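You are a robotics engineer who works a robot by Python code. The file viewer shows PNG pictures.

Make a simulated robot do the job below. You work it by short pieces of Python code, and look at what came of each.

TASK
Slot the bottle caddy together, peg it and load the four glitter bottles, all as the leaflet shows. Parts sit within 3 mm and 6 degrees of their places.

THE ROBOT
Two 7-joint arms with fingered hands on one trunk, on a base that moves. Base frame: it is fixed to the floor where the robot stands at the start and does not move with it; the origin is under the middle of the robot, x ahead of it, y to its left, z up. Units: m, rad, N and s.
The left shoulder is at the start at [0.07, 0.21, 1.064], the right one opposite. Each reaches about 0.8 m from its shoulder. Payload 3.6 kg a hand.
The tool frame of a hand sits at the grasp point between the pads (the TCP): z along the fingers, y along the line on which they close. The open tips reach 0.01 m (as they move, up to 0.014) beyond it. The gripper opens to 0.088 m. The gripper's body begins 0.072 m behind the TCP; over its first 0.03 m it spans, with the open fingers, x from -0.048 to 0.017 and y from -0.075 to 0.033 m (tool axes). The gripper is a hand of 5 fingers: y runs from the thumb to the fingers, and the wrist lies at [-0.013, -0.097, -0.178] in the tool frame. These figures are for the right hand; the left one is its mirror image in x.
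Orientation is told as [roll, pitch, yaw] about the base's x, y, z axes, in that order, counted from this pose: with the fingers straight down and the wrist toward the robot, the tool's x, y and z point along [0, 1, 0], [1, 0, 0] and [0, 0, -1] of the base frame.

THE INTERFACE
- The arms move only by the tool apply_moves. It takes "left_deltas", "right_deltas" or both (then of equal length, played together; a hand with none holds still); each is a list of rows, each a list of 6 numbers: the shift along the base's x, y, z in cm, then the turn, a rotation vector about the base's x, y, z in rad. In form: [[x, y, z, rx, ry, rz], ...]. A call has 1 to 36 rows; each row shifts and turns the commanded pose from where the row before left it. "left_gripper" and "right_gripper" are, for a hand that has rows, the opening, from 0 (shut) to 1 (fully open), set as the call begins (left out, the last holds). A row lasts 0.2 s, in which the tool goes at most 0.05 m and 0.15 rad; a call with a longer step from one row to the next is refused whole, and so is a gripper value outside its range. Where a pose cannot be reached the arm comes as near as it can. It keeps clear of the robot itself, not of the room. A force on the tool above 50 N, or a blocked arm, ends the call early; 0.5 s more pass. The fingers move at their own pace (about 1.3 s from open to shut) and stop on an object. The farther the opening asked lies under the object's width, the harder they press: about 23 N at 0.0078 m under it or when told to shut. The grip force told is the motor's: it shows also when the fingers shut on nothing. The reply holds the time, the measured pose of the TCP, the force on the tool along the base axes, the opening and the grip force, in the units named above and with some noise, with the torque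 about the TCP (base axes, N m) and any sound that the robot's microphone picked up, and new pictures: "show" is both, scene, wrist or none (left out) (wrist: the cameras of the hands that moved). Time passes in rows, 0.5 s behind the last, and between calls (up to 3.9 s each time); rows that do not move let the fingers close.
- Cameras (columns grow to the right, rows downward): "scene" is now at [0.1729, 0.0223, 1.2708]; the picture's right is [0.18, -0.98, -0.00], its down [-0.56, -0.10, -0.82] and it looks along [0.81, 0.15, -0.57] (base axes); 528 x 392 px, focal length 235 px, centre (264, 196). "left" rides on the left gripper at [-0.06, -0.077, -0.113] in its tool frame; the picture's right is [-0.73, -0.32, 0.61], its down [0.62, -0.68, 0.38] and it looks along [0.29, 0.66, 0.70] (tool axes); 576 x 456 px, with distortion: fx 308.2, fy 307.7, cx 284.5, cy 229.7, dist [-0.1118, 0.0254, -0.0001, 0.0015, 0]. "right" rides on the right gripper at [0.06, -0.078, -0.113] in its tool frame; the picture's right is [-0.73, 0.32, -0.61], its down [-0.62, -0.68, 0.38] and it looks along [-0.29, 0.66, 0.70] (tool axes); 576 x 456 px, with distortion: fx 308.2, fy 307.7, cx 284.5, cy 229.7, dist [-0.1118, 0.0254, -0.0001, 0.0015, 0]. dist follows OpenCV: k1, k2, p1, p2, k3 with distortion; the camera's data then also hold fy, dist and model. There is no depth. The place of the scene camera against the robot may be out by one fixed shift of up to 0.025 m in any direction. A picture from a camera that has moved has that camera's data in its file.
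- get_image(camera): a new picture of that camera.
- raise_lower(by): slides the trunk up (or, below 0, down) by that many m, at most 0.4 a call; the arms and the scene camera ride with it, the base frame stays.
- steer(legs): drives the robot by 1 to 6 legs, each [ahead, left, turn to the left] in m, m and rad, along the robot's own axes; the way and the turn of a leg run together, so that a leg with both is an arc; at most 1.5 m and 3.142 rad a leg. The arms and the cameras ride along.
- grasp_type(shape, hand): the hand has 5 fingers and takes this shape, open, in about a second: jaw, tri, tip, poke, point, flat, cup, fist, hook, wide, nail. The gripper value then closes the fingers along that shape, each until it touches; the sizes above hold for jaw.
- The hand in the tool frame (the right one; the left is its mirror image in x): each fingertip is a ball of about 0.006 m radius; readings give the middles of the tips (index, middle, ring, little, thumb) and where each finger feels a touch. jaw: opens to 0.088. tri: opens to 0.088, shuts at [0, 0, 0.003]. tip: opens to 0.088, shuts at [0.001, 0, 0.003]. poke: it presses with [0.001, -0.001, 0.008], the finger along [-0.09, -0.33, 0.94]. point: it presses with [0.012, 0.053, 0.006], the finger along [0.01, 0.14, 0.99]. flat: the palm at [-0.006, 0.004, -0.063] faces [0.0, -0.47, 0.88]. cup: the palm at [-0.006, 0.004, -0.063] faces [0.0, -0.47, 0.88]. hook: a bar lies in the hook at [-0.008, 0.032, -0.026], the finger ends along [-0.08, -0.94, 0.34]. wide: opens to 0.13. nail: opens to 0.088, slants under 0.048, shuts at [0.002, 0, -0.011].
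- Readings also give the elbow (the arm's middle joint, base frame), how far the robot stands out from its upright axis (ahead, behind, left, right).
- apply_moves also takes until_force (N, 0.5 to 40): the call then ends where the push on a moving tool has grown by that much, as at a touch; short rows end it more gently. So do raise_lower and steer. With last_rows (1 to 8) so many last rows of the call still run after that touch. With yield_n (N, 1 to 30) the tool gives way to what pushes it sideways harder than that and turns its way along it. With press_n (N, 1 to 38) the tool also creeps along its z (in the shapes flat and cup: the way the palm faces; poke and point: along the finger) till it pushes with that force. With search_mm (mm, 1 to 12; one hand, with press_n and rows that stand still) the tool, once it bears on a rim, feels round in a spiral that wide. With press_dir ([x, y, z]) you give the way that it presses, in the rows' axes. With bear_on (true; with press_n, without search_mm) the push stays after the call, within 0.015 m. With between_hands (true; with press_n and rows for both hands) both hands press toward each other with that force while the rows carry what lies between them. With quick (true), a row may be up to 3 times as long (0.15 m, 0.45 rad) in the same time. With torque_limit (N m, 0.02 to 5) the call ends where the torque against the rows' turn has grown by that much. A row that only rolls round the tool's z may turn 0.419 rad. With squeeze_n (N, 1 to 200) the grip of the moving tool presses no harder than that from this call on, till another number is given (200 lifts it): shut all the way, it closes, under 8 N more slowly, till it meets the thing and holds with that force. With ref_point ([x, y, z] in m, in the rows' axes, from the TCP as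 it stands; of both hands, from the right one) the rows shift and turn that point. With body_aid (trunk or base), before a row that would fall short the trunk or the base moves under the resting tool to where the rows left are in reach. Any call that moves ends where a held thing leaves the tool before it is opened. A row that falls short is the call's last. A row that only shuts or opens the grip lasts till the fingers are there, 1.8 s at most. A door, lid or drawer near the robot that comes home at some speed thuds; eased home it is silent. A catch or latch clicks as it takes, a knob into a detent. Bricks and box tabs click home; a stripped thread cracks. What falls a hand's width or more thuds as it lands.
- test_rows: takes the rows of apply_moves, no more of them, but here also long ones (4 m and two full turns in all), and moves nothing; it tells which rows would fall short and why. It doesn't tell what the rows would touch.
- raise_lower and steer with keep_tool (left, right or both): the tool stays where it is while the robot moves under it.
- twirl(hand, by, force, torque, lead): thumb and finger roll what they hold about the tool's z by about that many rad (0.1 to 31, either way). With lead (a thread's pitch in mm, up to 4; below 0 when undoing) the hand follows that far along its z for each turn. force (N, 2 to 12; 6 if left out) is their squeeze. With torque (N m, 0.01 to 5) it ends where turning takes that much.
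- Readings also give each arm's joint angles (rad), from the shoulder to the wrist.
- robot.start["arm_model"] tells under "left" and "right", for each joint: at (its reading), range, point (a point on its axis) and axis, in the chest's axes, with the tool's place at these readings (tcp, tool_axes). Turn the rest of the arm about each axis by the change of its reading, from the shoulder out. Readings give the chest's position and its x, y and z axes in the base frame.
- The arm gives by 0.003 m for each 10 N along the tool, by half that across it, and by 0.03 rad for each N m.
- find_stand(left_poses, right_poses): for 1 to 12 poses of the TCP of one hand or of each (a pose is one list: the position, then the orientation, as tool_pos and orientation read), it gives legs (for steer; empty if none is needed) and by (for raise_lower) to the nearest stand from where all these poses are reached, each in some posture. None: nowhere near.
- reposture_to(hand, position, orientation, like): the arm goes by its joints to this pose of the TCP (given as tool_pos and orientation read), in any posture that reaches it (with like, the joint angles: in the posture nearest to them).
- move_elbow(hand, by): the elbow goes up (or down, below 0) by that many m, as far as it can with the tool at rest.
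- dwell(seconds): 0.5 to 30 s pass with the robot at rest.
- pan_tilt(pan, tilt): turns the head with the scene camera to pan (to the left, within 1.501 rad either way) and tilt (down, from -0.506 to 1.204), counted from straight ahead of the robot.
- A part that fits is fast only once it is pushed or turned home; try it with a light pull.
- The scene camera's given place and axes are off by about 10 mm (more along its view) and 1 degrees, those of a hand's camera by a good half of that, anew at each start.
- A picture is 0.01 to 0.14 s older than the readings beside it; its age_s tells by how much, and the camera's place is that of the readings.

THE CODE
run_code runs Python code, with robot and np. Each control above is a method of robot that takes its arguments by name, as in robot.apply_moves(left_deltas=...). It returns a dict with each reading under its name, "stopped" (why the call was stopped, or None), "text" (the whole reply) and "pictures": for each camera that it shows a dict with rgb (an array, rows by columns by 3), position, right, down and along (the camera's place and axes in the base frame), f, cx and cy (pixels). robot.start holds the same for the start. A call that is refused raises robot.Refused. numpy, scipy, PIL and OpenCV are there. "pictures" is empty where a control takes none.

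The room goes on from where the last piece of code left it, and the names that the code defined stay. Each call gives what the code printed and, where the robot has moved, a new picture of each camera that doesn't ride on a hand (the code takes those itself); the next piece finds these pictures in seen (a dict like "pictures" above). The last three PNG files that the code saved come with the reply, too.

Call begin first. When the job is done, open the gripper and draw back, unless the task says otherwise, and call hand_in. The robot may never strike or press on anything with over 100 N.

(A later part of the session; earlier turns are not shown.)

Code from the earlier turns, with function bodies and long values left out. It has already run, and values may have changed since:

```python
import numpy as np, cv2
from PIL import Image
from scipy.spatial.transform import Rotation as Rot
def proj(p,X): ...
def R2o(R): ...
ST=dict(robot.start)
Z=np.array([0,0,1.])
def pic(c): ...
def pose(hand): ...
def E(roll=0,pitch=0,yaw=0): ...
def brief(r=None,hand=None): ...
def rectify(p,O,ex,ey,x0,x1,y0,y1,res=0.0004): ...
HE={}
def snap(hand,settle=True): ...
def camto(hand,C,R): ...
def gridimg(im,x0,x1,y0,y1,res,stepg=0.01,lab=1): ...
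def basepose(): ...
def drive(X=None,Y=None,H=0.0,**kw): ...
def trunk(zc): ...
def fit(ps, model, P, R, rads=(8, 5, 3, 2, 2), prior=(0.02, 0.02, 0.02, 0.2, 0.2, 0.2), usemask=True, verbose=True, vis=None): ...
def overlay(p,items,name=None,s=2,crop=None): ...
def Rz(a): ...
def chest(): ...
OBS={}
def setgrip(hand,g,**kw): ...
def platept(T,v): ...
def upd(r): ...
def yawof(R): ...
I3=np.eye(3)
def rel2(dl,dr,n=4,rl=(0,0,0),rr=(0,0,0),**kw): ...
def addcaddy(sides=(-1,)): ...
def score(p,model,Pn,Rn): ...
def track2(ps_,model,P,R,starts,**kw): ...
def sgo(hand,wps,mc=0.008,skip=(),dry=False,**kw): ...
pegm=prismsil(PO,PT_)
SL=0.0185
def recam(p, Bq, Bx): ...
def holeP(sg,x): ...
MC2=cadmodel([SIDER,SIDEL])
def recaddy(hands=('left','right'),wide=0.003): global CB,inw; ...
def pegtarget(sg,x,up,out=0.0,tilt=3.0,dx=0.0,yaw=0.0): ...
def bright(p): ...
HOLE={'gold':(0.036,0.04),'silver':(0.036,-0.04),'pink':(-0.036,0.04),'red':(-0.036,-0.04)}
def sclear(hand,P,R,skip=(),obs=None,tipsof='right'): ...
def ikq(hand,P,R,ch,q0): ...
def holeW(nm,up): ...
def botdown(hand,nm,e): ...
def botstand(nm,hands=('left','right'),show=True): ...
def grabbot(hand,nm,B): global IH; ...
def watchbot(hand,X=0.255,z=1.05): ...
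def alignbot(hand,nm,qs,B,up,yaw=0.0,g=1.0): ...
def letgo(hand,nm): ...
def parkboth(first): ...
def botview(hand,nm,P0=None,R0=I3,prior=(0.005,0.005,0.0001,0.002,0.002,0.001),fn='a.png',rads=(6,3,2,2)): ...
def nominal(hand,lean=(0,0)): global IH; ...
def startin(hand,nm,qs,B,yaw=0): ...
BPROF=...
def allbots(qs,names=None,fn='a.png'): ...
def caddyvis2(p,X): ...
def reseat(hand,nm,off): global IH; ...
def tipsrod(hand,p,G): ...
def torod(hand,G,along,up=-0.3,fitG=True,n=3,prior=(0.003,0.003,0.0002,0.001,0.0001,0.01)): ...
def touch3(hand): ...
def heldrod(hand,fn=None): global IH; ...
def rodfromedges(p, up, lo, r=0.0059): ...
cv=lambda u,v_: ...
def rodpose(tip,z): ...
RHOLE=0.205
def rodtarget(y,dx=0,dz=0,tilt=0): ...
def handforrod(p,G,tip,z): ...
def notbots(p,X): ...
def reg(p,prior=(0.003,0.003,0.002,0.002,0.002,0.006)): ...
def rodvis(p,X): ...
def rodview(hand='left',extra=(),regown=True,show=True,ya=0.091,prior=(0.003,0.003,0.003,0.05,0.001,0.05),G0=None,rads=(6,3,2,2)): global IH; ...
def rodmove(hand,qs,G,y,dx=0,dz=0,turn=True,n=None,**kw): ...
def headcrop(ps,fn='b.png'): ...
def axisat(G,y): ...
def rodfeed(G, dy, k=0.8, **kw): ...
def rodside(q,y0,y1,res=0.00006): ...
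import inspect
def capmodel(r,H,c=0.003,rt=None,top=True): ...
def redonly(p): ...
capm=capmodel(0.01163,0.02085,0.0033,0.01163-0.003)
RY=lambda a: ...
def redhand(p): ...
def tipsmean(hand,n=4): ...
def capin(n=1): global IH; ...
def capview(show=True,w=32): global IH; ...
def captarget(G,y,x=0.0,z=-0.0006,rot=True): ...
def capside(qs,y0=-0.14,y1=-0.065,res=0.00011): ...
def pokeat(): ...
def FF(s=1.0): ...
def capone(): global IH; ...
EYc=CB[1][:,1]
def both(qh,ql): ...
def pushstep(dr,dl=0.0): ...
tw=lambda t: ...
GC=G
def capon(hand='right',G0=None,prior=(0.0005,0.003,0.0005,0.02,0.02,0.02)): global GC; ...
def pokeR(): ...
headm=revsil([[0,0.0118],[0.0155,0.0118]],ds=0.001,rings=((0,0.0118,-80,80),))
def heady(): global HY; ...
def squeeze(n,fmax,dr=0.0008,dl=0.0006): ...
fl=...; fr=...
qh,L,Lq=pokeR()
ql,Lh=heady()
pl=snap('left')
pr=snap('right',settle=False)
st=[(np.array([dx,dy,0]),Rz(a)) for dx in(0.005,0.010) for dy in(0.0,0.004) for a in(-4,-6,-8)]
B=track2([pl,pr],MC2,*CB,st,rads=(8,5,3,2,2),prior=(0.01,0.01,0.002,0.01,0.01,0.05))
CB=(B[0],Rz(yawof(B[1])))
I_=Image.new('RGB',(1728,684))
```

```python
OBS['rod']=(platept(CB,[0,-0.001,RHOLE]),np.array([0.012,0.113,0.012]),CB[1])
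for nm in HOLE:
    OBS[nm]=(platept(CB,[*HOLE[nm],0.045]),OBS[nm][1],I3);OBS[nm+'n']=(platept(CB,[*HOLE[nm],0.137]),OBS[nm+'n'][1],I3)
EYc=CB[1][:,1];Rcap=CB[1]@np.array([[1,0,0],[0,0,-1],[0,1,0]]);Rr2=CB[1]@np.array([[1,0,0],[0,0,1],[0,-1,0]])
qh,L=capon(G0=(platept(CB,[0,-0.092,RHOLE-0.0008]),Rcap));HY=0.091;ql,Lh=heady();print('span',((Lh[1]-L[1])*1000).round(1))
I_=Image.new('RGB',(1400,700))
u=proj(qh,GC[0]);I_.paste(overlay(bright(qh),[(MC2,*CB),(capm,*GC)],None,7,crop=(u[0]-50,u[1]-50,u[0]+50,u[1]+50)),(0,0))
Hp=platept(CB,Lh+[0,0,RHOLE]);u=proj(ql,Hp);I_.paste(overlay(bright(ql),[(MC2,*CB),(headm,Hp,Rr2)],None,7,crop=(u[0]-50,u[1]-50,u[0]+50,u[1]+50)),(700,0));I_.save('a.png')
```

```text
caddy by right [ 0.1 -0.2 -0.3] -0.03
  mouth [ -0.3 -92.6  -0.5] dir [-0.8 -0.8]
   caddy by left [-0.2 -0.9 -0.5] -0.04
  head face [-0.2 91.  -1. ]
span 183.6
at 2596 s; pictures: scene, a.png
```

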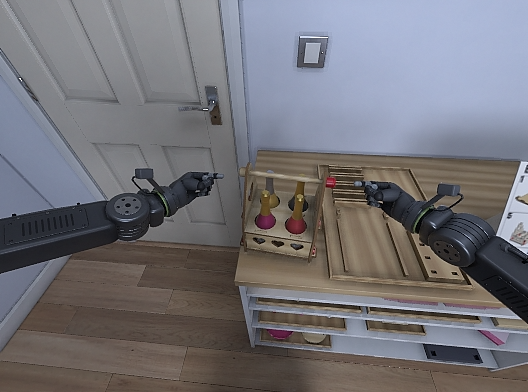

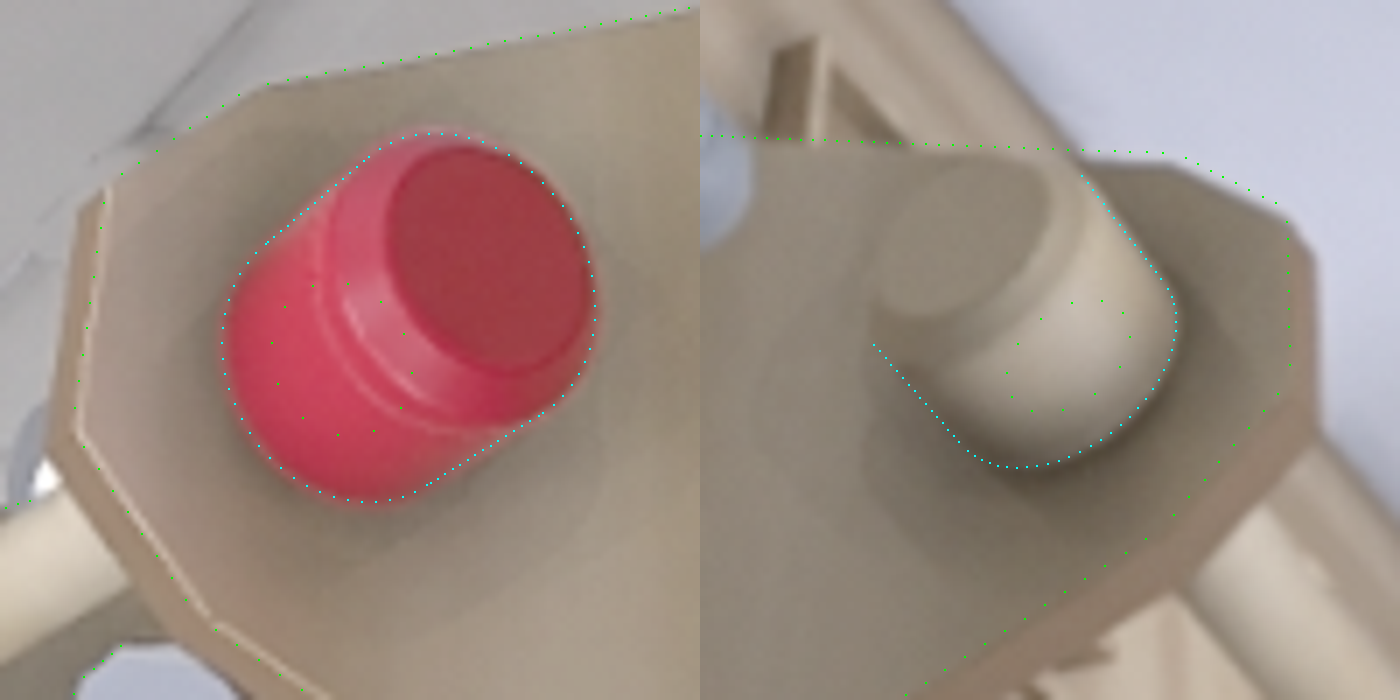

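```python
def findlook(hand,C,T,offs=((-0.3,0.0),(-0.2,-0.3),(0.05,-0.45),(-0.4,-0.25)),mc=30):
    s=1 if hand=='right' else -1;q0=np.array(ST[hand+'_joint angles'])[-7:];ch=chest();d=np.array(T)-C;d/=np.linalg.norm(d);out=[];P0,R0_=pose(hand)
    for o in offs:
        v=HE[hand][1]@np.array([o[0]*s,o[1],1]);v/=np.linalg.norm(v)
        Ra=Rot.align_vectors([d],[v])[0].as_matrix()
        for a in range(0,360,20):
            R=Rot.from_rotvec(d*np.radians(a)).as_matrix()@Ra;ang=np.degrees(Rot.from_matrix(R@R0_.T).magnitude())
            if ang>110:continue
            P=camto(hand,C,R);cl=sclear(hand,P,R,tipsof=hand)
            if cl[0]<mc:continue
            q_,e,m,j=ikq(hand,P,R,ch,q0)
            if e<0.1 and m>0.2:out.append((min(m,0.5)-ang/300,m,j,o,int(ang),cl,P,R))
    out.sort(key=lambda c:-c[0])
    for c in out[:3]:print('  ',c[1:6],c[6].round(3),np.degrees(R2o(c[7])).round(0))
    return [(c[6],c[7]) for c in out]
LK={}
for hd,sg in(('right',-1),('left',1)):
    LK[hd]=findlook(hd,platept(CB,[-0.03,sg*0.30,0.16]),platept(CB,[0,sg*0.095,0.04]))
```

```text
(0.51, 6, (-0.3, 0.0), 40, (42, 'rimF', 'palm')) [ 0.458 -0.176  0.909] [87. 55.  1.]
   (0.45, 6, (-0.3, 0.0), 35, (43, 'table', 'palm')) [ 0.47  -0.183  0.901] [80. 38.  6.]
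   (0.56, 6, (-0.3, 0.0), 53, (43, 'rimF', 'palm')) [ 0.45  -0.167  0.92 ] [96. 71. -1.]
   (0.36, 6, (-0.3, 0.0), 58, (67, 'caddy', 'f0')) [0.487 0.208 0.91 ] [-96.  73. -10.]
   (0.4, 6, (-0.3, 0.0), 71, (58, 'caddy', 'f0')) [0.481 0.2   0.924] [176.  88. -87.]
   (0.43, 6, (-0.3, 0.0), 87, (51, 'caddy', 'f0')) [0.481 0.191 0.939] [  88.   73. -165.]
at 2596 s; pictures: none, as the robot has not moved
```

```python
for hd,sg in(('right',-1),('left',1)):
    LK[hd]=findlook(hd,platept(CB,[-0.02,sg*0.31,0.21]),platept(CB,[0,sg*0.095,0.05]),offs=((-0.3,0.0),(-0.25,-0.15)),mc=60)
    for P,R in LK[hd][:4]:
        P0,R0_=pose(hd);w=[(P0+[0,sg*0.03,0],R0_),(P,R)]
        if sgo(hd,w,mc=0.025,dry=True): sgo(hd,w,mc=0.025);break
pl=snap('left');pr=snap('right',settle=False);ql=reg(pl);qr_=reg(pr)
I_=Image.new('RGB',(1728,684));I_.paste(overlay(bright(ql),[],None,1.5),(0,0));I_.paste(overlay(bright(qr_),[],None,1.5),(864,0));I_.save('a.png')
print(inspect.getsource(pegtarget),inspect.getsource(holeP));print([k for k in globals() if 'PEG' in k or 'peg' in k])
```

```text
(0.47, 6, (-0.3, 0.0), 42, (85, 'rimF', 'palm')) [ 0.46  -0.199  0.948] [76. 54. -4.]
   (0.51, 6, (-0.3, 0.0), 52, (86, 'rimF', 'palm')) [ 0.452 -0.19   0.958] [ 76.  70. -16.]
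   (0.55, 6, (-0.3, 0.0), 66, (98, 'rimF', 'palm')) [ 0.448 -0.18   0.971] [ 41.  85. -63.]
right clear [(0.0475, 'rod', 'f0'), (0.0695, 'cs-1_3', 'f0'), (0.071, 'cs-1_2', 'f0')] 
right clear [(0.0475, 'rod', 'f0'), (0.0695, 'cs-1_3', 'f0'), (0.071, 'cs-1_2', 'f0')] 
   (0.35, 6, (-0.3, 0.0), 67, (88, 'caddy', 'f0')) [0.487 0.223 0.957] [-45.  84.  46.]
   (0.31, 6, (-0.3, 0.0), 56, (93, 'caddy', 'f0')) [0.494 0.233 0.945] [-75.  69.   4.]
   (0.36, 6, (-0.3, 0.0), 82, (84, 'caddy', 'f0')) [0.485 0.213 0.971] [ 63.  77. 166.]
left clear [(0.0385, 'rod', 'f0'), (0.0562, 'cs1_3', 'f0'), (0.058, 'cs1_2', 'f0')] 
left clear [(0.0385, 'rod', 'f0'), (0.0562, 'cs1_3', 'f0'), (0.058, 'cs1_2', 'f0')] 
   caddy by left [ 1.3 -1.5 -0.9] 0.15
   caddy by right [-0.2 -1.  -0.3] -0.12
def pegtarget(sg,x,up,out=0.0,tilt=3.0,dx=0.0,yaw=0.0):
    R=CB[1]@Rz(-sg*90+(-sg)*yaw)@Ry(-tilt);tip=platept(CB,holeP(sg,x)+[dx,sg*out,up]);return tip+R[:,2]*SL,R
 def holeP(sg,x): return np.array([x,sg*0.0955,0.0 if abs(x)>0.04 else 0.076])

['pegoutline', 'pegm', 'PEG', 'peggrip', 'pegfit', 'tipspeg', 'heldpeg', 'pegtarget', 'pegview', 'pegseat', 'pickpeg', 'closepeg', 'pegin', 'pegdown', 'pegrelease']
at 2603 s; pictures: scene, a.png
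```

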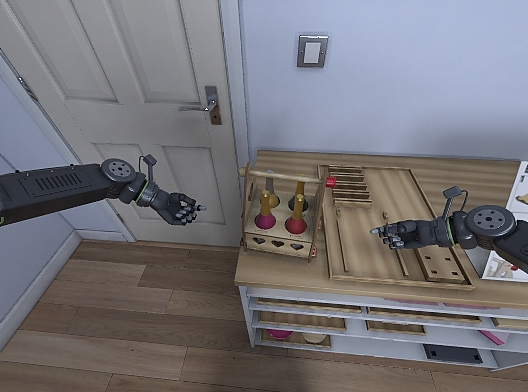

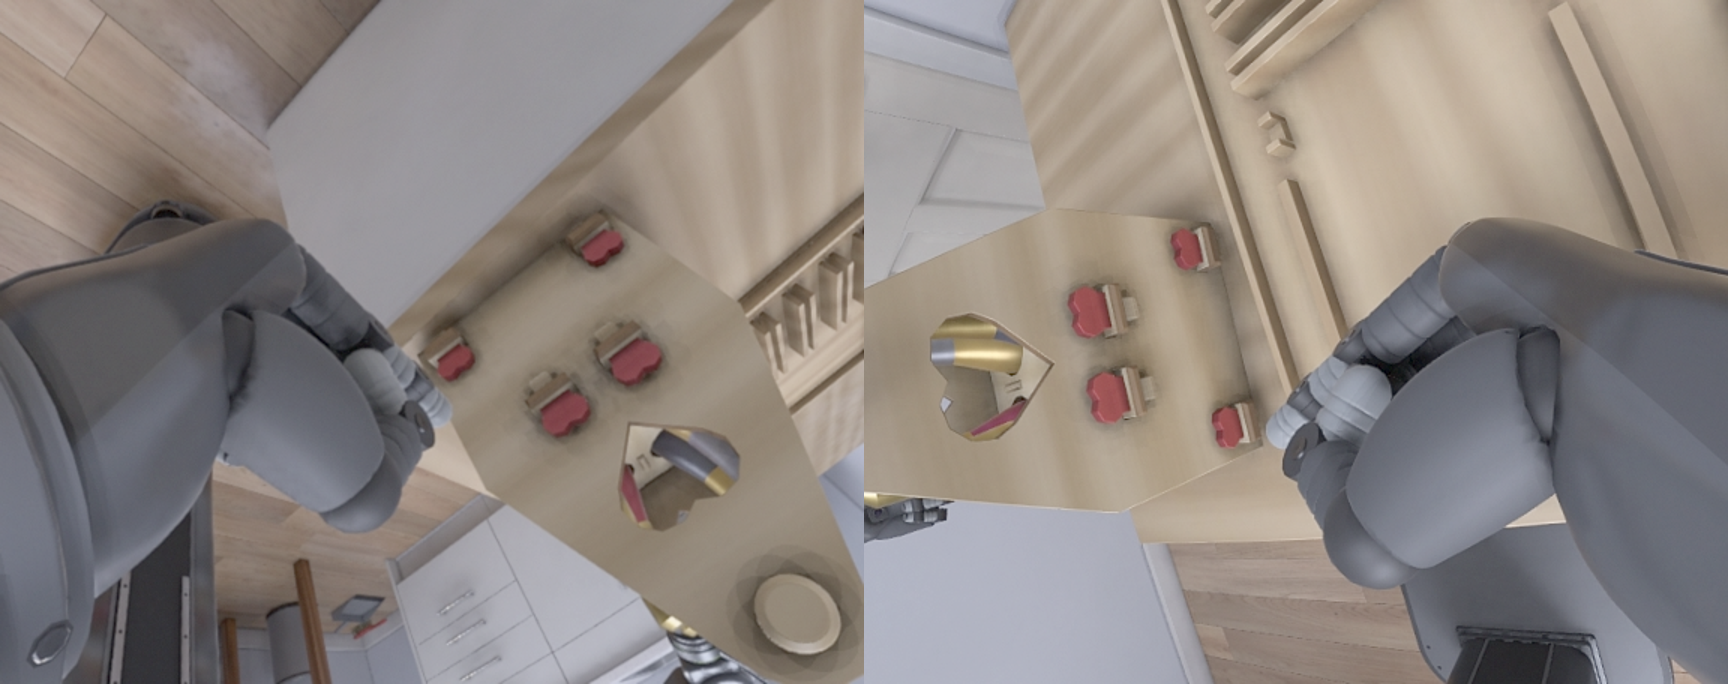

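```python
ims=[]
for q_,sg in((ql,1),(qr_,-1)):
    rq=redonly(q_)
    for x in(-0.062,-0.022,0.022,0.062):
        best=None
        for dx in(-0.006,-0.003,0,0.003,0.006):
            G0=pegtarget(sg,x+dx,-0.0185,0,0)
            P,R=fit([rq],pegm,*G0,rads=(4,3,2,2),prior=(0.003,0.0003,0.003,0.01,0.05,0.02),verbose=False,usemask=False);sc=score(rq,pegm,P,R)[0]
            if best is None or sc>best[0]:best=(sc,P,R)
        sc,P,R=best;tip=((platept((P,R),[0,0,-SL])-CB[0])@CB[1]-holeP(sg,x)*[0,1,1])*[1,sg,1]*1000
        print(sg,x,'tip[x,out,up]',tip.round(1),'angles',Rot.from_matrix((CB[1]@Rz(-sg*90)).T@R).as_euler('xyz',degrees=True).round(1),int(sc))
    res=0.00025
    ims.append(gridimg(rectify(bright(q_),platept(CB,[0,sg*0.0985,0]),-sg*CB[1][:,0],Z,-0.1,0.1,-0.04,0.12,res=res),-0.1,0.1,-0.04,0.12,res,0.01,-sg))
I_=Image.new('RGB',(1600,640))
for i,im in enumerate(ims):I_.paste(im,(800*i,0))
I_.save('a.png')
```

```text
1 -0.062 tip[x,out,up] [-58.1  -0.3 -18.7] angles [-0.3 -0.1  0.1] 36
1 -0.022 tip[x,out,up] [-22.2  -0.4 -18.7] angles [ 0.3 -0.   0. ] 39
1 0.022 tip[x,out,up] [ 22.5  -0.3 -18.4] angles [1. 0. 0.] 39
1 0.062 tip[x,out,up] [ 56.9   0.  -18.8] angles [-0.8 -0.2 -0.1] 31
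-1 -0.062 tip[x,out,up] [-57.3  -0.5 -18. ] angles [ 0.  -0.1 -0.1] 41
-1 -0.022 tip[x,out,up] [-21.6  -0.4 -18.3] angles [ 0.1 -0.   0.1] 54
-1 0.022 tip[x,out,up] [ 22.9  -0.4 -18.3] angles [-0.6 -0.1 -0.2] 48
-1 0.062 tip[x,out,up] [ 58.1  -0.3 -17.4] angles [-0.5 -0.2  0.1] 48
at 2603 s; pictures: a.png
```

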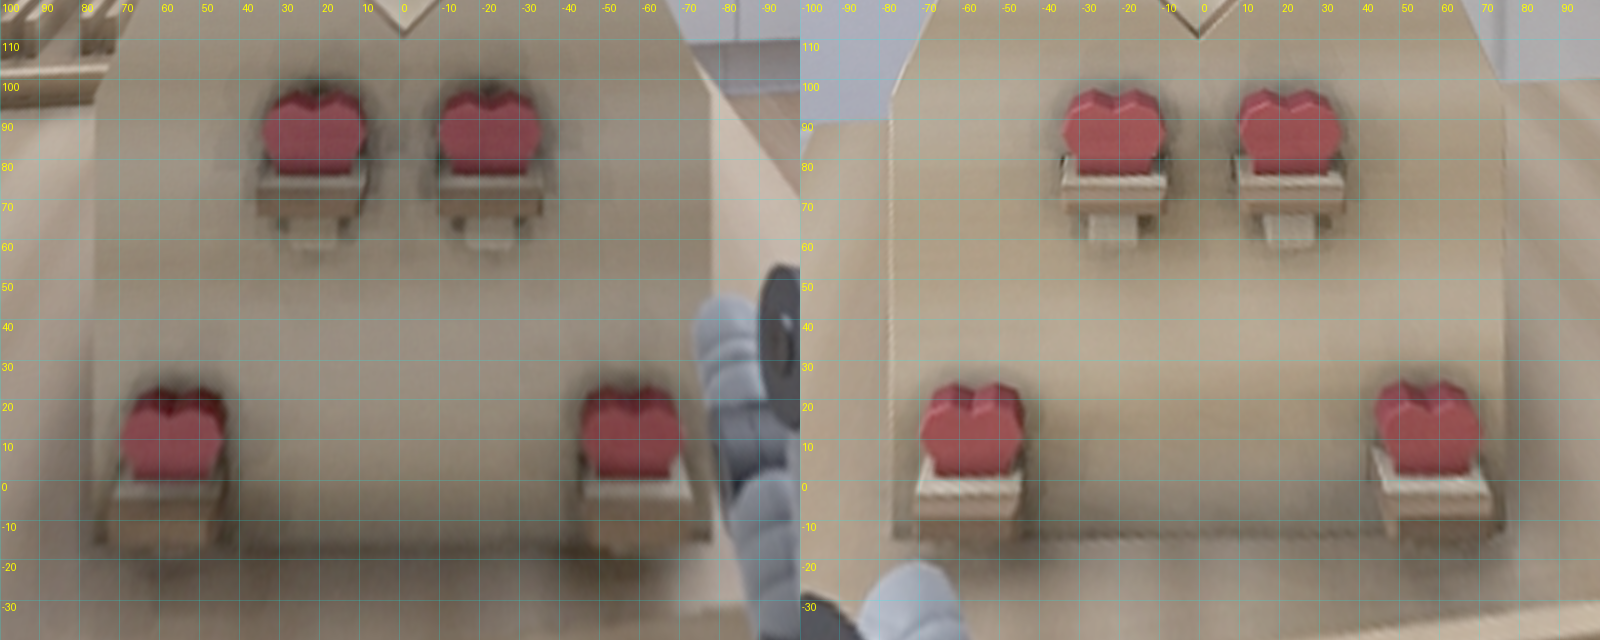

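```python
for hd,sg in(('right',-1),('left',1)):
    P0,R0_=pose(hd);w=[(np.array([0.45,CB[0][1]+sg*0.24,1.04]),RY(15)@E(-sg*55,0,0))]
    if sgo(hd,w,mc=0.025,dry=True): sgo(hd,w,mc=0.025)
    LK[hd]=findlook(hd,platept(CB,[-0.22,sg*0.092,0.27]),platept(CB,[0,sg*0.05,0.17]),offs=((-0.3,-0.1),(-0.25,-0.3),(-0.05,-0.4)),mc=35)
```

```text
right clear [(0.0916, 'rimF', 'palm'), (0.0966, 'pegs', 'palm'), (0.1002, 'table', 'palm')] 
right clear [(0.0916, 'rimF', 'palm'), (0.0966, 'pegs', 'palm'), (0.1002, 'table', 'palm')] 
   (0.21, 4, (-0.05, -0.4), 94, (81, 'redn', 'f0')) [0.401 0.032 1.077] [133.  49. -20.]
left clear [(0.0906, 'caddy', 'f0'), (0.0979, 'cs1_1', 'f0'), (0.098, 'cs1_0', 'f0')] 
left clear [(0.0906, 'caddy', 'f0'), (0.0979, 'cs1_1', 'f0'), (0.098, 'cs1_0', 'f0')]
at 2608 s; pictures: scene
```

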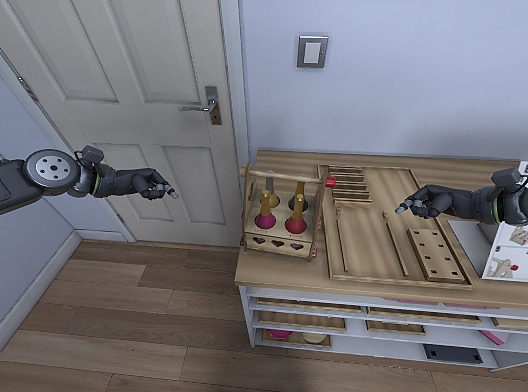

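```python
trunk(1.28);drive(-0.135,0.025,basepose()[2]);brief()
for hd,sg in(('right',-1),('left',1)):
    LK[hd]=findlook(hd,platept(CB,[-0.22,sg*0.092,0.27]),platept(CB,[0,sg*0.05,0.17]),offs=((-0.3,-0.1),(-0.25,-0.3),(-0.05,-0.4)),mc=35)
```

```text
chest z 1.2824 None
base [-0.1362  0.0252 -0.0152] None
left p [0.3507 0.2723 1.0911] rpy [-54.7  14.7   0.2] F [ 0.3 -0.1  0.9] T [-0.01  0.01 -0.01] gap 0.0 gf 0.0
right p [ 0.3528 -0.2089  1.09  ] rpy [55.1 15.  -0.2] F [-0.2  0.4  0.1] T [-0.02  0.   -0.02] gap 0.0 gf 0.0
   (0.46, 4, (-0.05, -0.4), 26, (62, 'cs-1_1', 'palm')) [ 0.373 -0.019  1.003] [ 59.  10. -25.]
   (0.43, 6, (-0.05, -0.4), 24, (60, 'cs-1_1', 'f0')) [ 0.373 -0.044  0.999] [ 43.   1. -18.]
   (0.42, 4, (-0.3, -0.1), 47, (48, 'cs-1_1', 'f0')) [ 0.392 -0.055  1.014] [ 61.   1. -44.]
   (0.61, 4, (-0.05, -0.4), 18, (46, 'cs1_1', 'f0')) [0.401 0.109 0.991] [-42.   1.   7.]
   (0.54, 4, (-0.25, -0.3), 27, (42, 'cs1_1', 'f0')) [0.412 0.129 0.997] [-43.  -3.  19.]
   (0.61, 6, (-0.05, -0.4), 35, (43, 'cs1_1', 'f0')) [0.41  0.134 0.995] [-25.  -5.  -2.]
at 2610 s; pictures: scene
```

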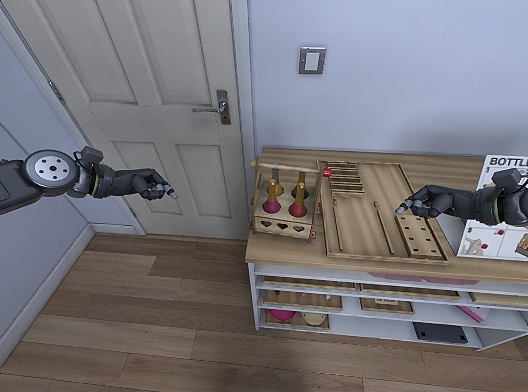

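```python
FV={}
for hd,sg,k in(('right',-1,1),('left',1,0)):
    P0,R0_=pose(hd);P,R=LK[hd][k];w=[(P+[-0.015,sg*0.06,0.02],R),(P,R)]
    sgo(hd,w,mc=0.025)
    ps_=recaddy(hands=(hd,),wide=0.004) if hd=='right' else [snap(hd)]
    FV[hd]=reg(ps_[0])
    sgo(hd,[w[0],(P0,R0_)],mc=0.025)
I_=Image.new('RGB',(1728,684));I_.paste(overlay(bright(FV['left']),[],None,1.5),(0,0));I_.paste(overlay(bright(FV['right']),[],None,1.5),(864,0));I_.save('b.png')
A=rodside(FV['left'],0.07,0.118,res=0.00007);B=rodside(FV['right'],-0.118,-0.07,res=0.00007)
I_=Image.new('RGB',(A.width*2+10,A.height));I_.paste(A,(0,0));I_.paste(B,(A.width+10,0));I_.save('c.png')
allbots([FV['left'],FV['right']]);
```

```text
right clear [(0.0602, 'cs-1_1', 'f0'), (0.0703, 'cs-1_0', 'f0'), (0.0704, 'cs-1_2', 'f0')] 
track2 [525.6  20.7 841.9] rpy [ 0.07  0.05 -5.5 ] [[619.0, 1221.0]]
   caddy by right [ 0.   0.2 -0.2] 0.04
right clear [(0.0641, 'cs-1_1', 'f0'), (0.0738, 'cs-1_2', 'f0'), (0.075, 'cs-1_0', 'f0')] 
left clear [(0.0467, 'cs1_1', 'f0'), (0.0571, 'cs1_0', 'f0'), (0.0579, 'cs1_2', 'f0')] 
   caddy by left [-0.8 -0.8  1.3] -0.11
left clear [(0.0489, 'cs1_1', 'f0'), (0.0592, 'cs1_0', 'f0'), (0.0609, 'cs1_2', 'f0')] 
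camera y 92.6
camera y -91.6
   gold [-1.2  1.9  0.1]
   silver [ 0.6  1.3 -0. ]
   pink [-1.7 -0.5  0.2]
   red [-0.1  0.2  0.1]
at 2623 s; pictures: scene, b.png, c.png, a.png
```

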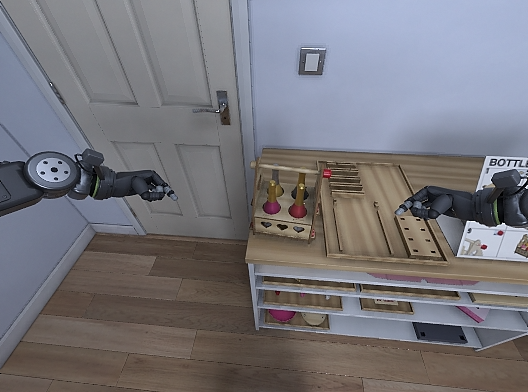

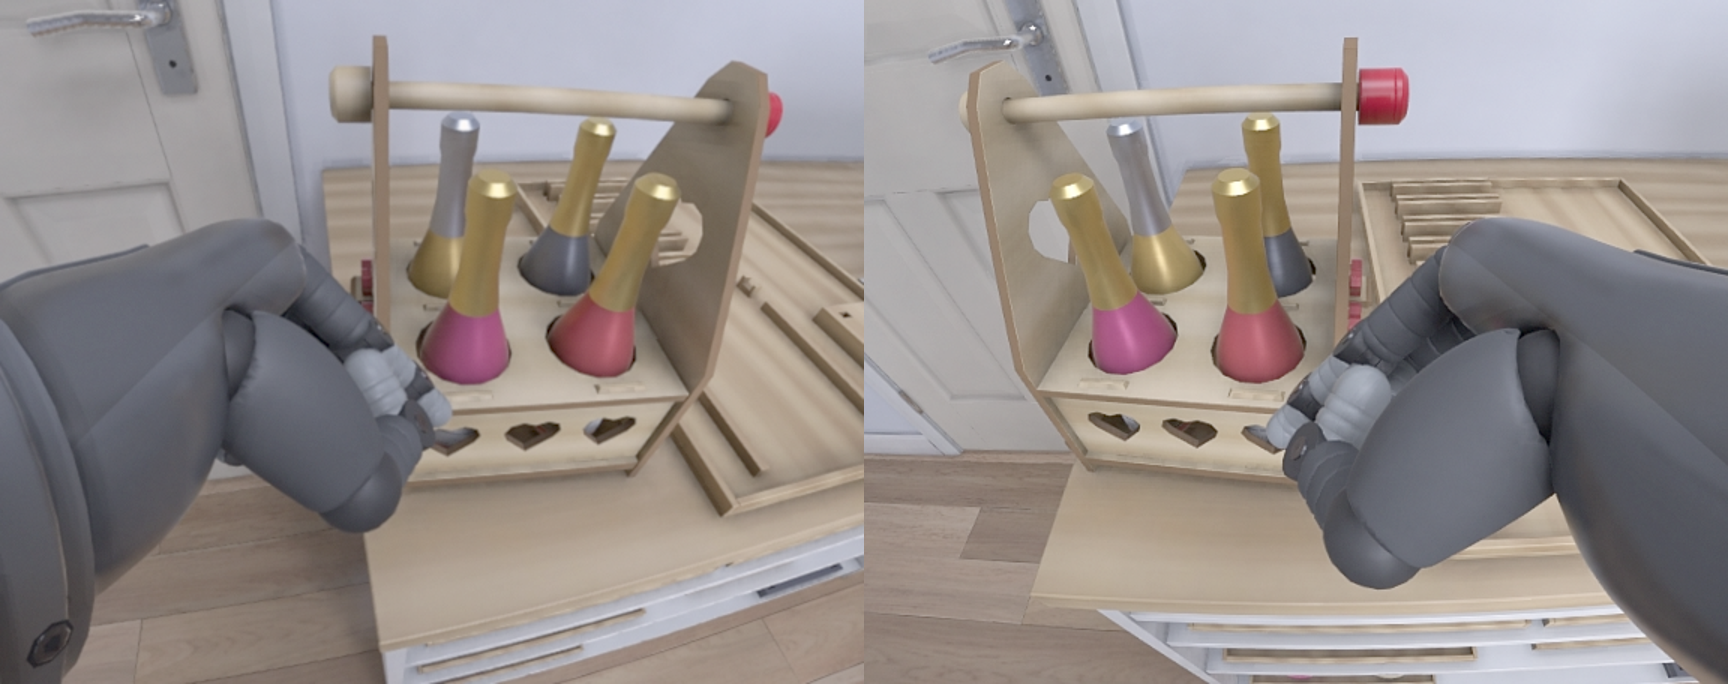

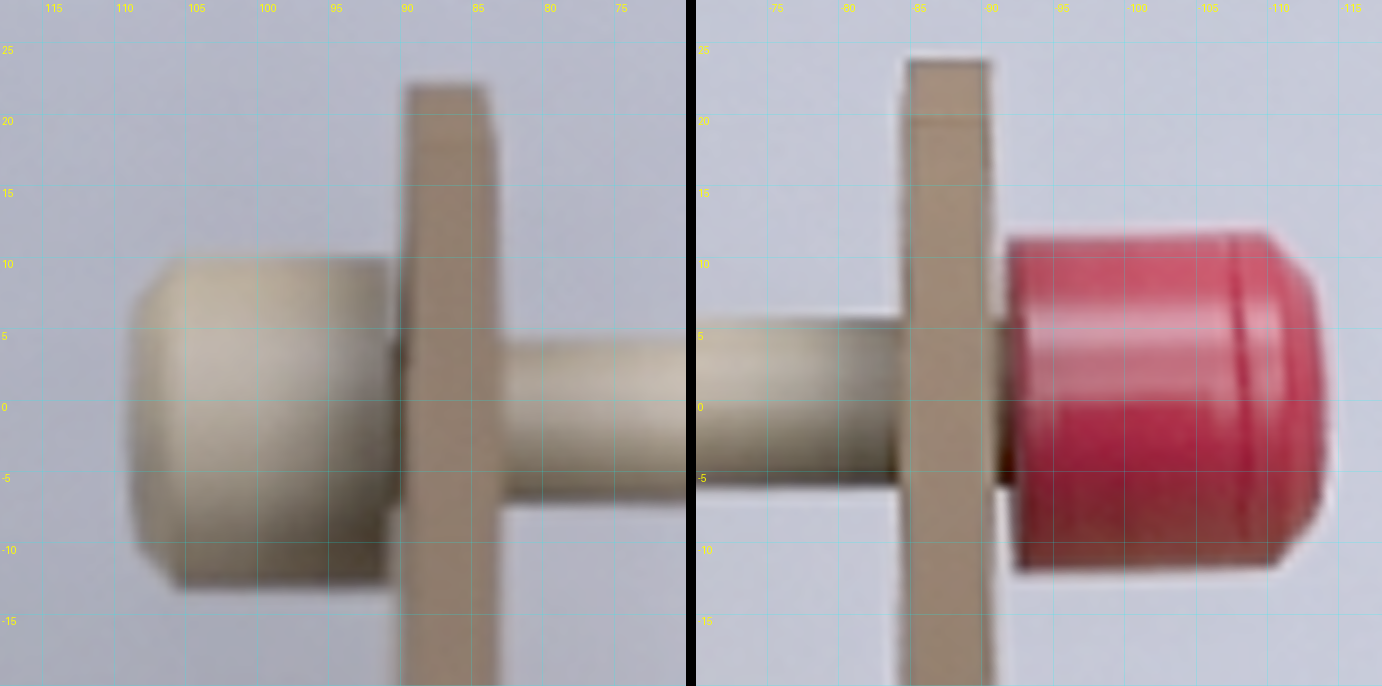

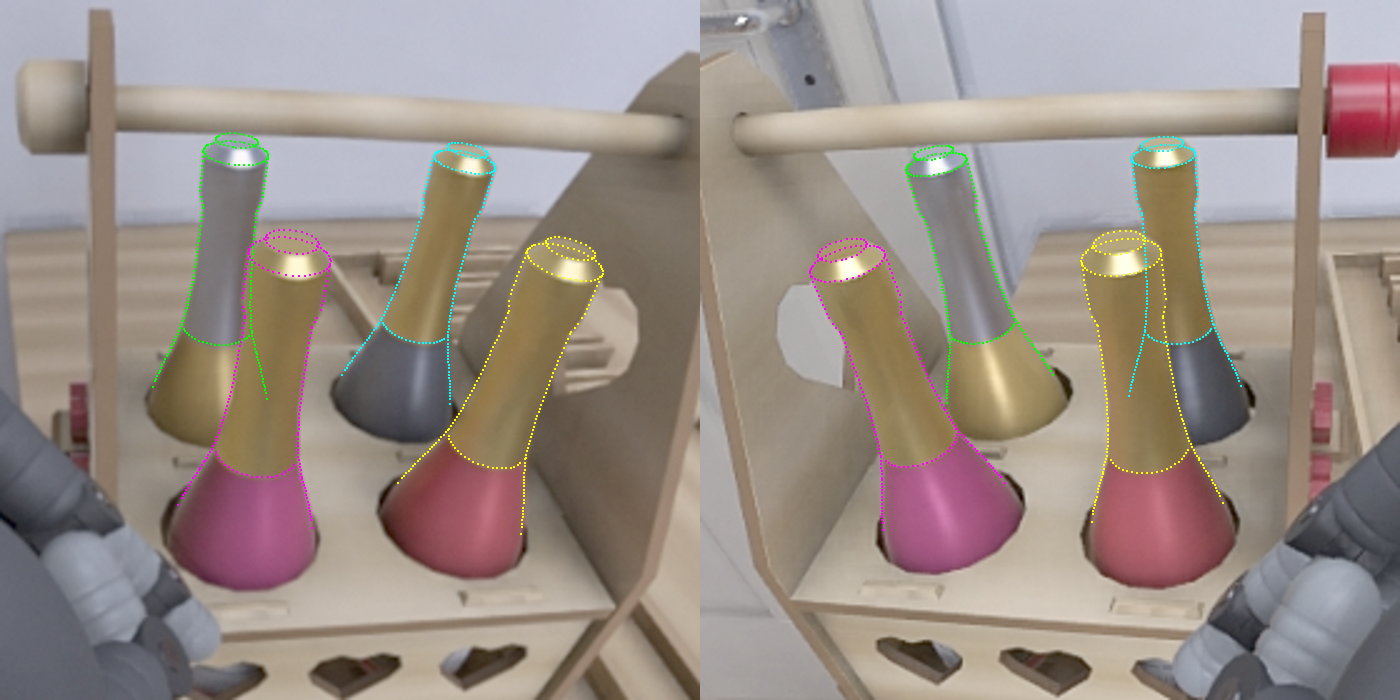

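```python
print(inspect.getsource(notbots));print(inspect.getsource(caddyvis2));print(HOLE,BPROF.tolist() if len(BPROF)<20 else BPROF.shape);print(type(MC2))
def regdeck(p,prior=(0.002,0.002,0.0015,0.002,0.002,0.006)):
    Bh=fit([p],MC2,*CB,rads=(3,2,2),prior=prior,verbose=False,vis=lambda p,X:notbots(p,X)&(X[:,2]<CB[0][2]+0.095));print('   deck by',p['hand'],((Bh[0]-CB[0])*1000).round(1),round(yawof(Bh[1])-yawof(CB[1]),2));return recam(p,Bh,CB)
qd=[regdeck(FV['left']),regdeck(FV['right'])]
allbots(qd,fn='c.png')
I_=Image.new('RGB',(1600,800))
for i,q_ in enumerate(qd):
    u=proj(q_,CB[0]+[0,0,0.065]);w=125;I_.paste(overlay(bright(q_),[(MC2,*CB)],None,400/w,crop=(u[0]-w,u[1]-w,u[0]+w,u[1]+w)),(800*i,0))
I_.save('a.png')
```

```text
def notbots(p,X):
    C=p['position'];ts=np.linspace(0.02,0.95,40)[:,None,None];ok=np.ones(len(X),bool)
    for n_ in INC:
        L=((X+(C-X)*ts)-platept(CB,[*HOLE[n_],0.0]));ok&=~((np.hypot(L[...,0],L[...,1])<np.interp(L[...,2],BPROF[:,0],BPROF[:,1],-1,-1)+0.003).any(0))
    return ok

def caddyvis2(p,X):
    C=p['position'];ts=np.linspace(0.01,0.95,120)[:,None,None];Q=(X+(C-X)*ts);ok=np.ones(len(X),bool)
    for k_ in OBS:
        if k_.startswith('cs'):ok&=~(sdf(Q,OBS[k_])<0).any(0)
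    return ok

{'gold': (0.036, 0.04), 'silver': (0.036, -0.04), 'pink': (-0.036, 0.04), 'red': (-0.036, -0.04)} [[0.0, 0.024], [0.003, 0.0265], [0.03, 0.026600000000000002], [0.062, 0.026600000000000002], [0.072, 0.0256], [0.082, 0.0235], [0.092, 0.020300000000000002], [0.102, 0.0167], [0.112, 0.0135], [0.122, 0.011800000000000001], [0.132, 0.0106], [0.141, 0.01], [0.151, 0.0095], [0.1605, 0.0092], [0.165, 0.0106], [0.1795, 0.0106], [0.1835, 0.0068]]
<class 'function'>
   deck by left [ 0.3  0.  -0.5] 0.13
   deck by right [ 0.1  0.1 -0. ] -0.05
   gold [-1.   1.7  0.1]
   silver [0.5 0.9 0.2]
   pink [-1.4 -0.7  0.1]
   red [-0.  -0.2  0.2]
at 2623 s; pictures: c.png, a.png
```

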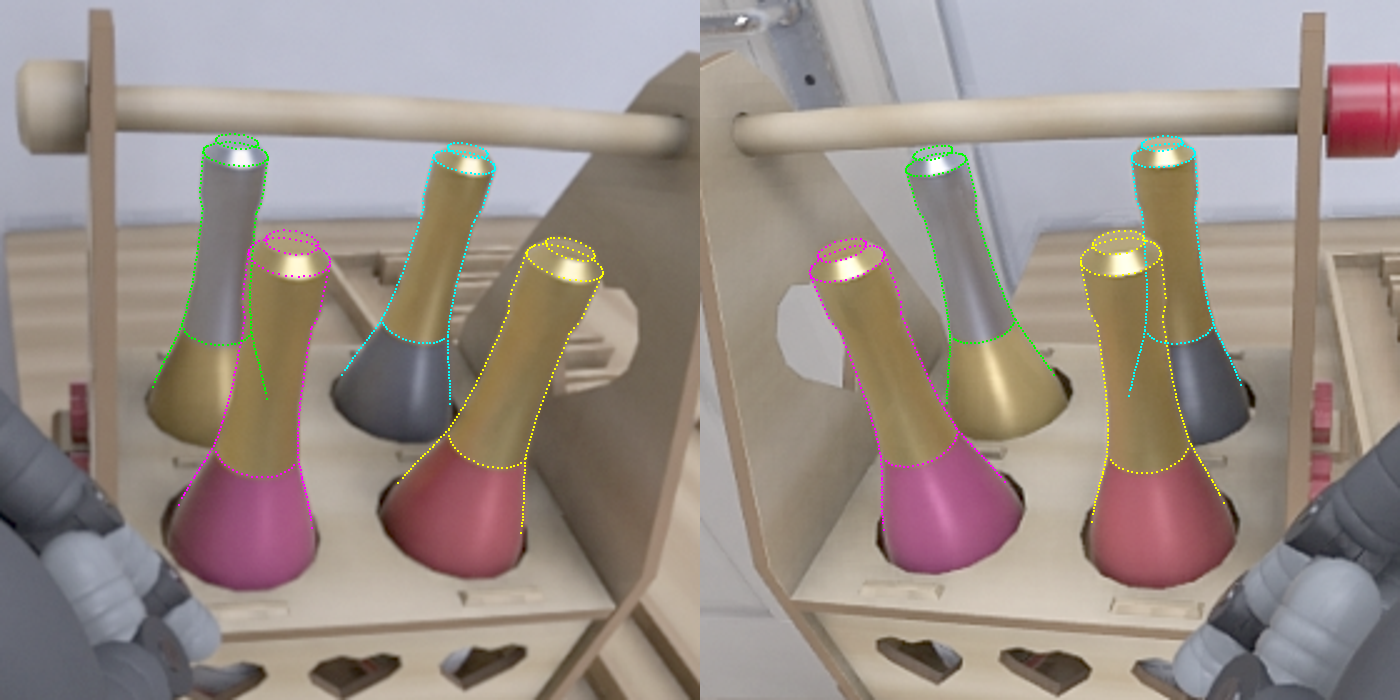

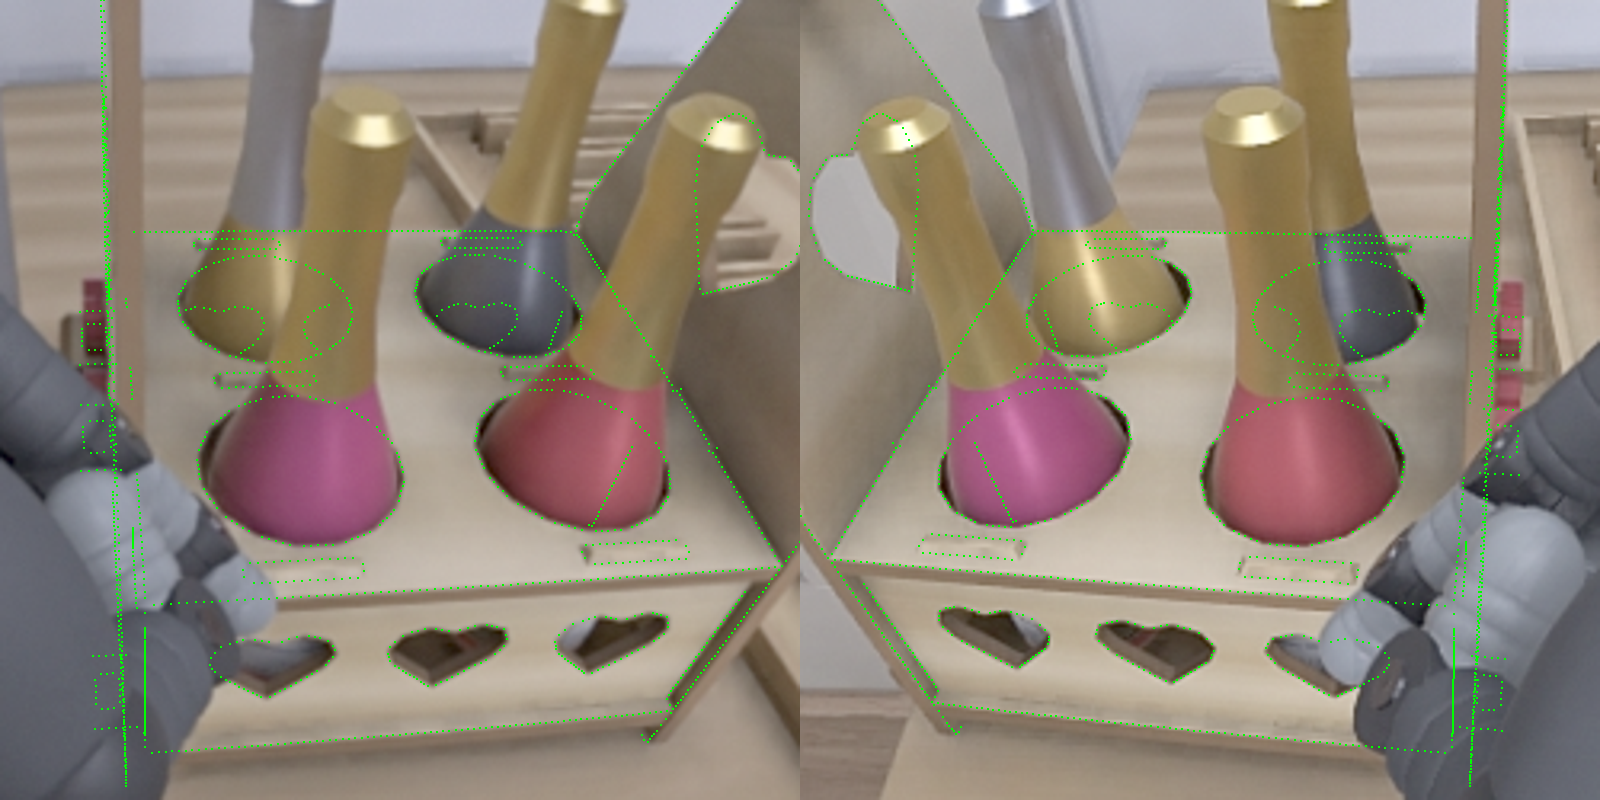

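```python
for hd,sg in(('right',-1),('left',1)):
    P0,R0_=pose(hd);w=[(P0+[0,sg*0.02,0.04],R0_)]
    if sgo(hd,w,mc=0.04,dry=True): sgo(hd,w,mc=0.04)
    r=upd(robot.grasp_type(shape='jaw',hand=hd));setgrip(hd,1.0,squeeze_n=200)
drive(basepose()[0]-0.06,basepose()[1],basepose()[2]);upd(robot.dwell(seconds=4));brief()
pl=snap('left',settle=False);pr=snap('right',settle=False);ps=pic('scene')
B=track2([pl,pr],MC2,*CB,[(np.array(d)*0.004,I3) for d in((0,0,0),(1,0,0),(-1,0,0),(0,1,0),(0,-1,0))],rads=(6,3,2,2),prior=(0.01,0.01,0.002,0.002,0.002,0.03))
I_=Image.new('RGB',(1728,684));I_.paste(overlay(bright(pl),[],None,1.5),(0,0));I_.paste(overlay(bright(pr),[],None,1.5),(864,0));I_.save('a.png')
Image.fromarray(ps['rgb'].astype(np.uint8)).crop((200,100,528,340)).resize((1312,960),Image.BICUBIC).save('b.png')
```

```text
right clear [(0.1871, 'rod', 'f0'), (0.1874, 'cs-1_2', 'f0'), (0.1886, 'cs-1_3', 'f0')] 
right clear [(0.1871, 'rod', 'f0'), (0.1874, 'cs-1_2', 'f0'), (0.1886, 'cs-1_3', 'f0')] 
left clear [(0.2055, 'cs1_2', 'f0'), (0.21, 'cs1_1', 'f0'), (0.211, 'cs1_3', 'f0')] 
left clear [(0.2055, 'cs1_2', 'f0'), (0.21, 'cs1_1', 'f0'), (0.211, 'cs1_3', 'f0')] 
base [-0.1962  0.0254 -0.0152] None
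left p [0.293  0.2924 1.1322] rpy [-54.3  14.7  -0.1] F [-0.1 -0.7 -0.2] T [0.02 0.04 0.02] gap 0.0824 gf 0.0
right p [ 0.2926 -0.2289  1.131 ] rpy [55.  15.1  0. ] F [-0.4  0.7  0. ] T [-0.    0.01  0.02] gap 0.0869 gf 0.0
track2 [523.9  18.9 843.7] rpy [ 0.09 -0.11 -5.63] [[653.0, 1524.0], [431.0, 1383.0]]
at 2634 s; pictures: scene, a.png, b.png
```

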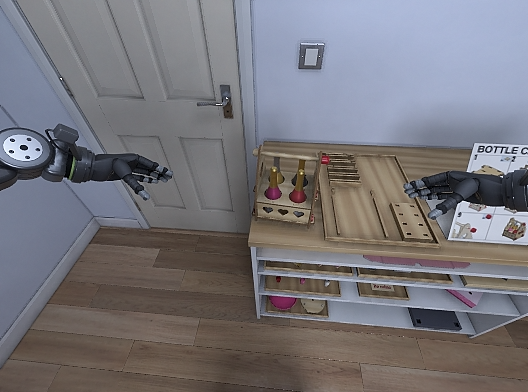

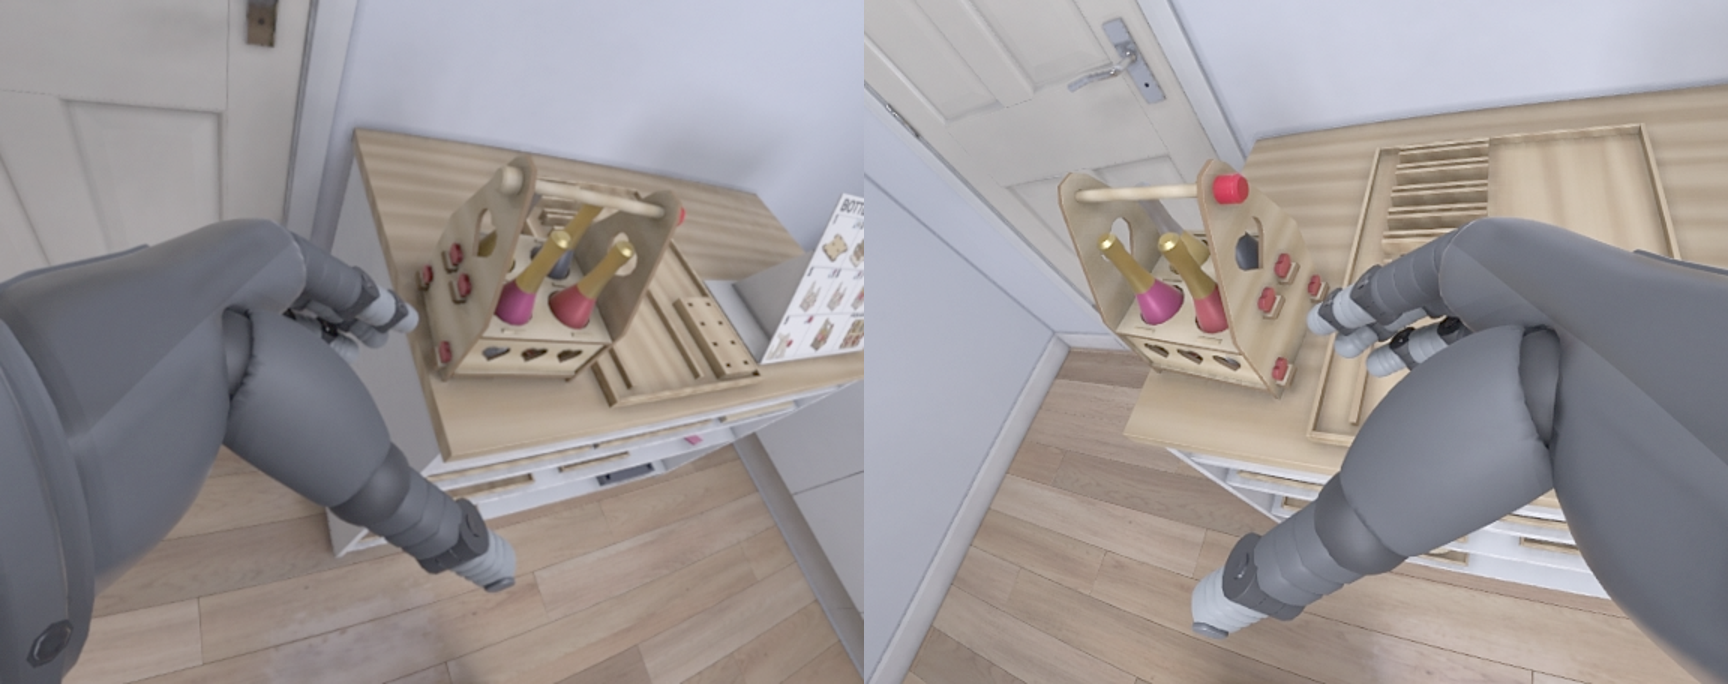

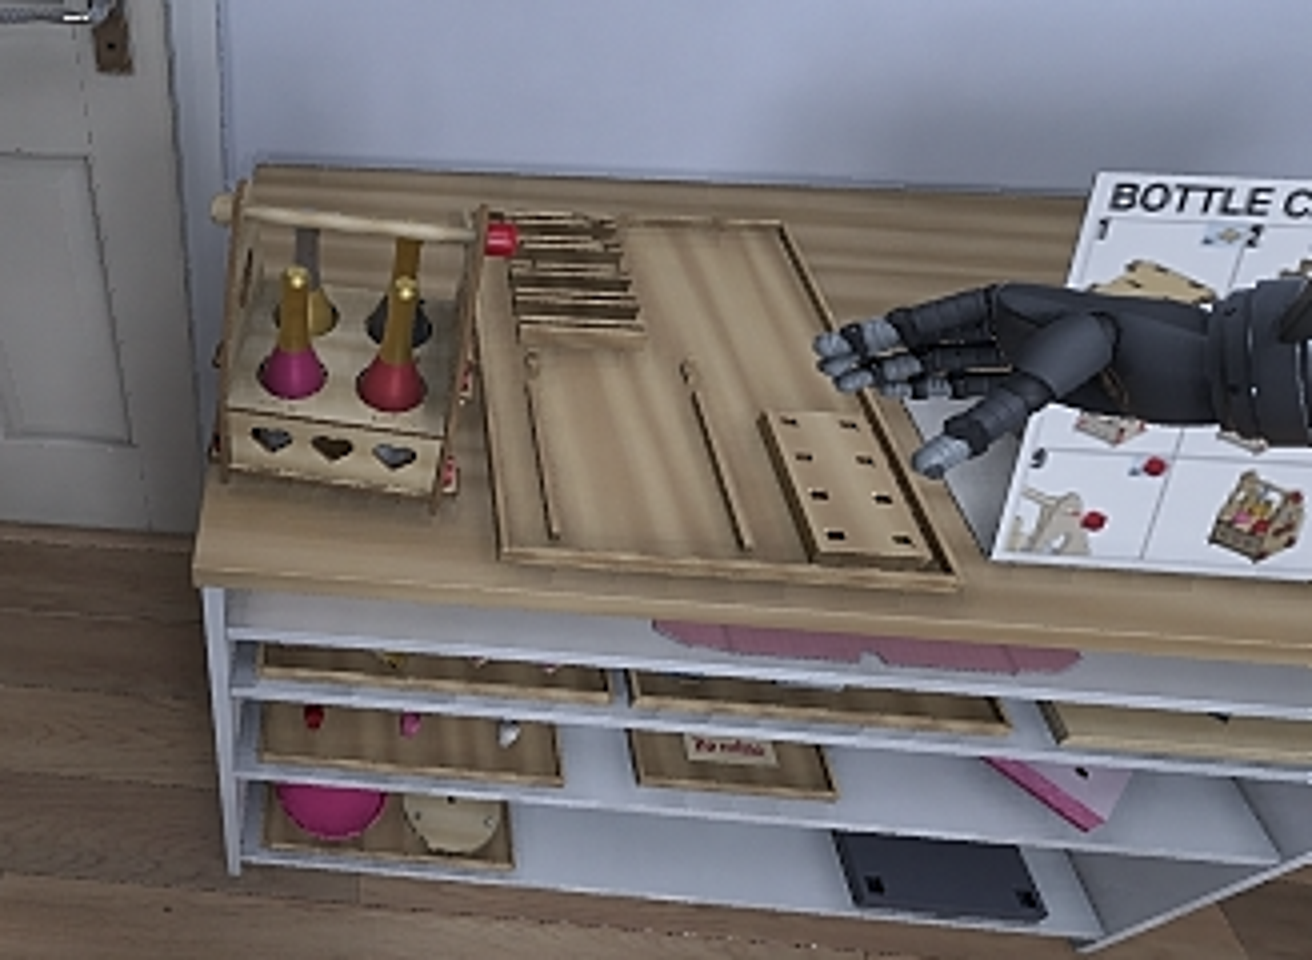

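Request:
hand_in()

```text
Handed in.
```

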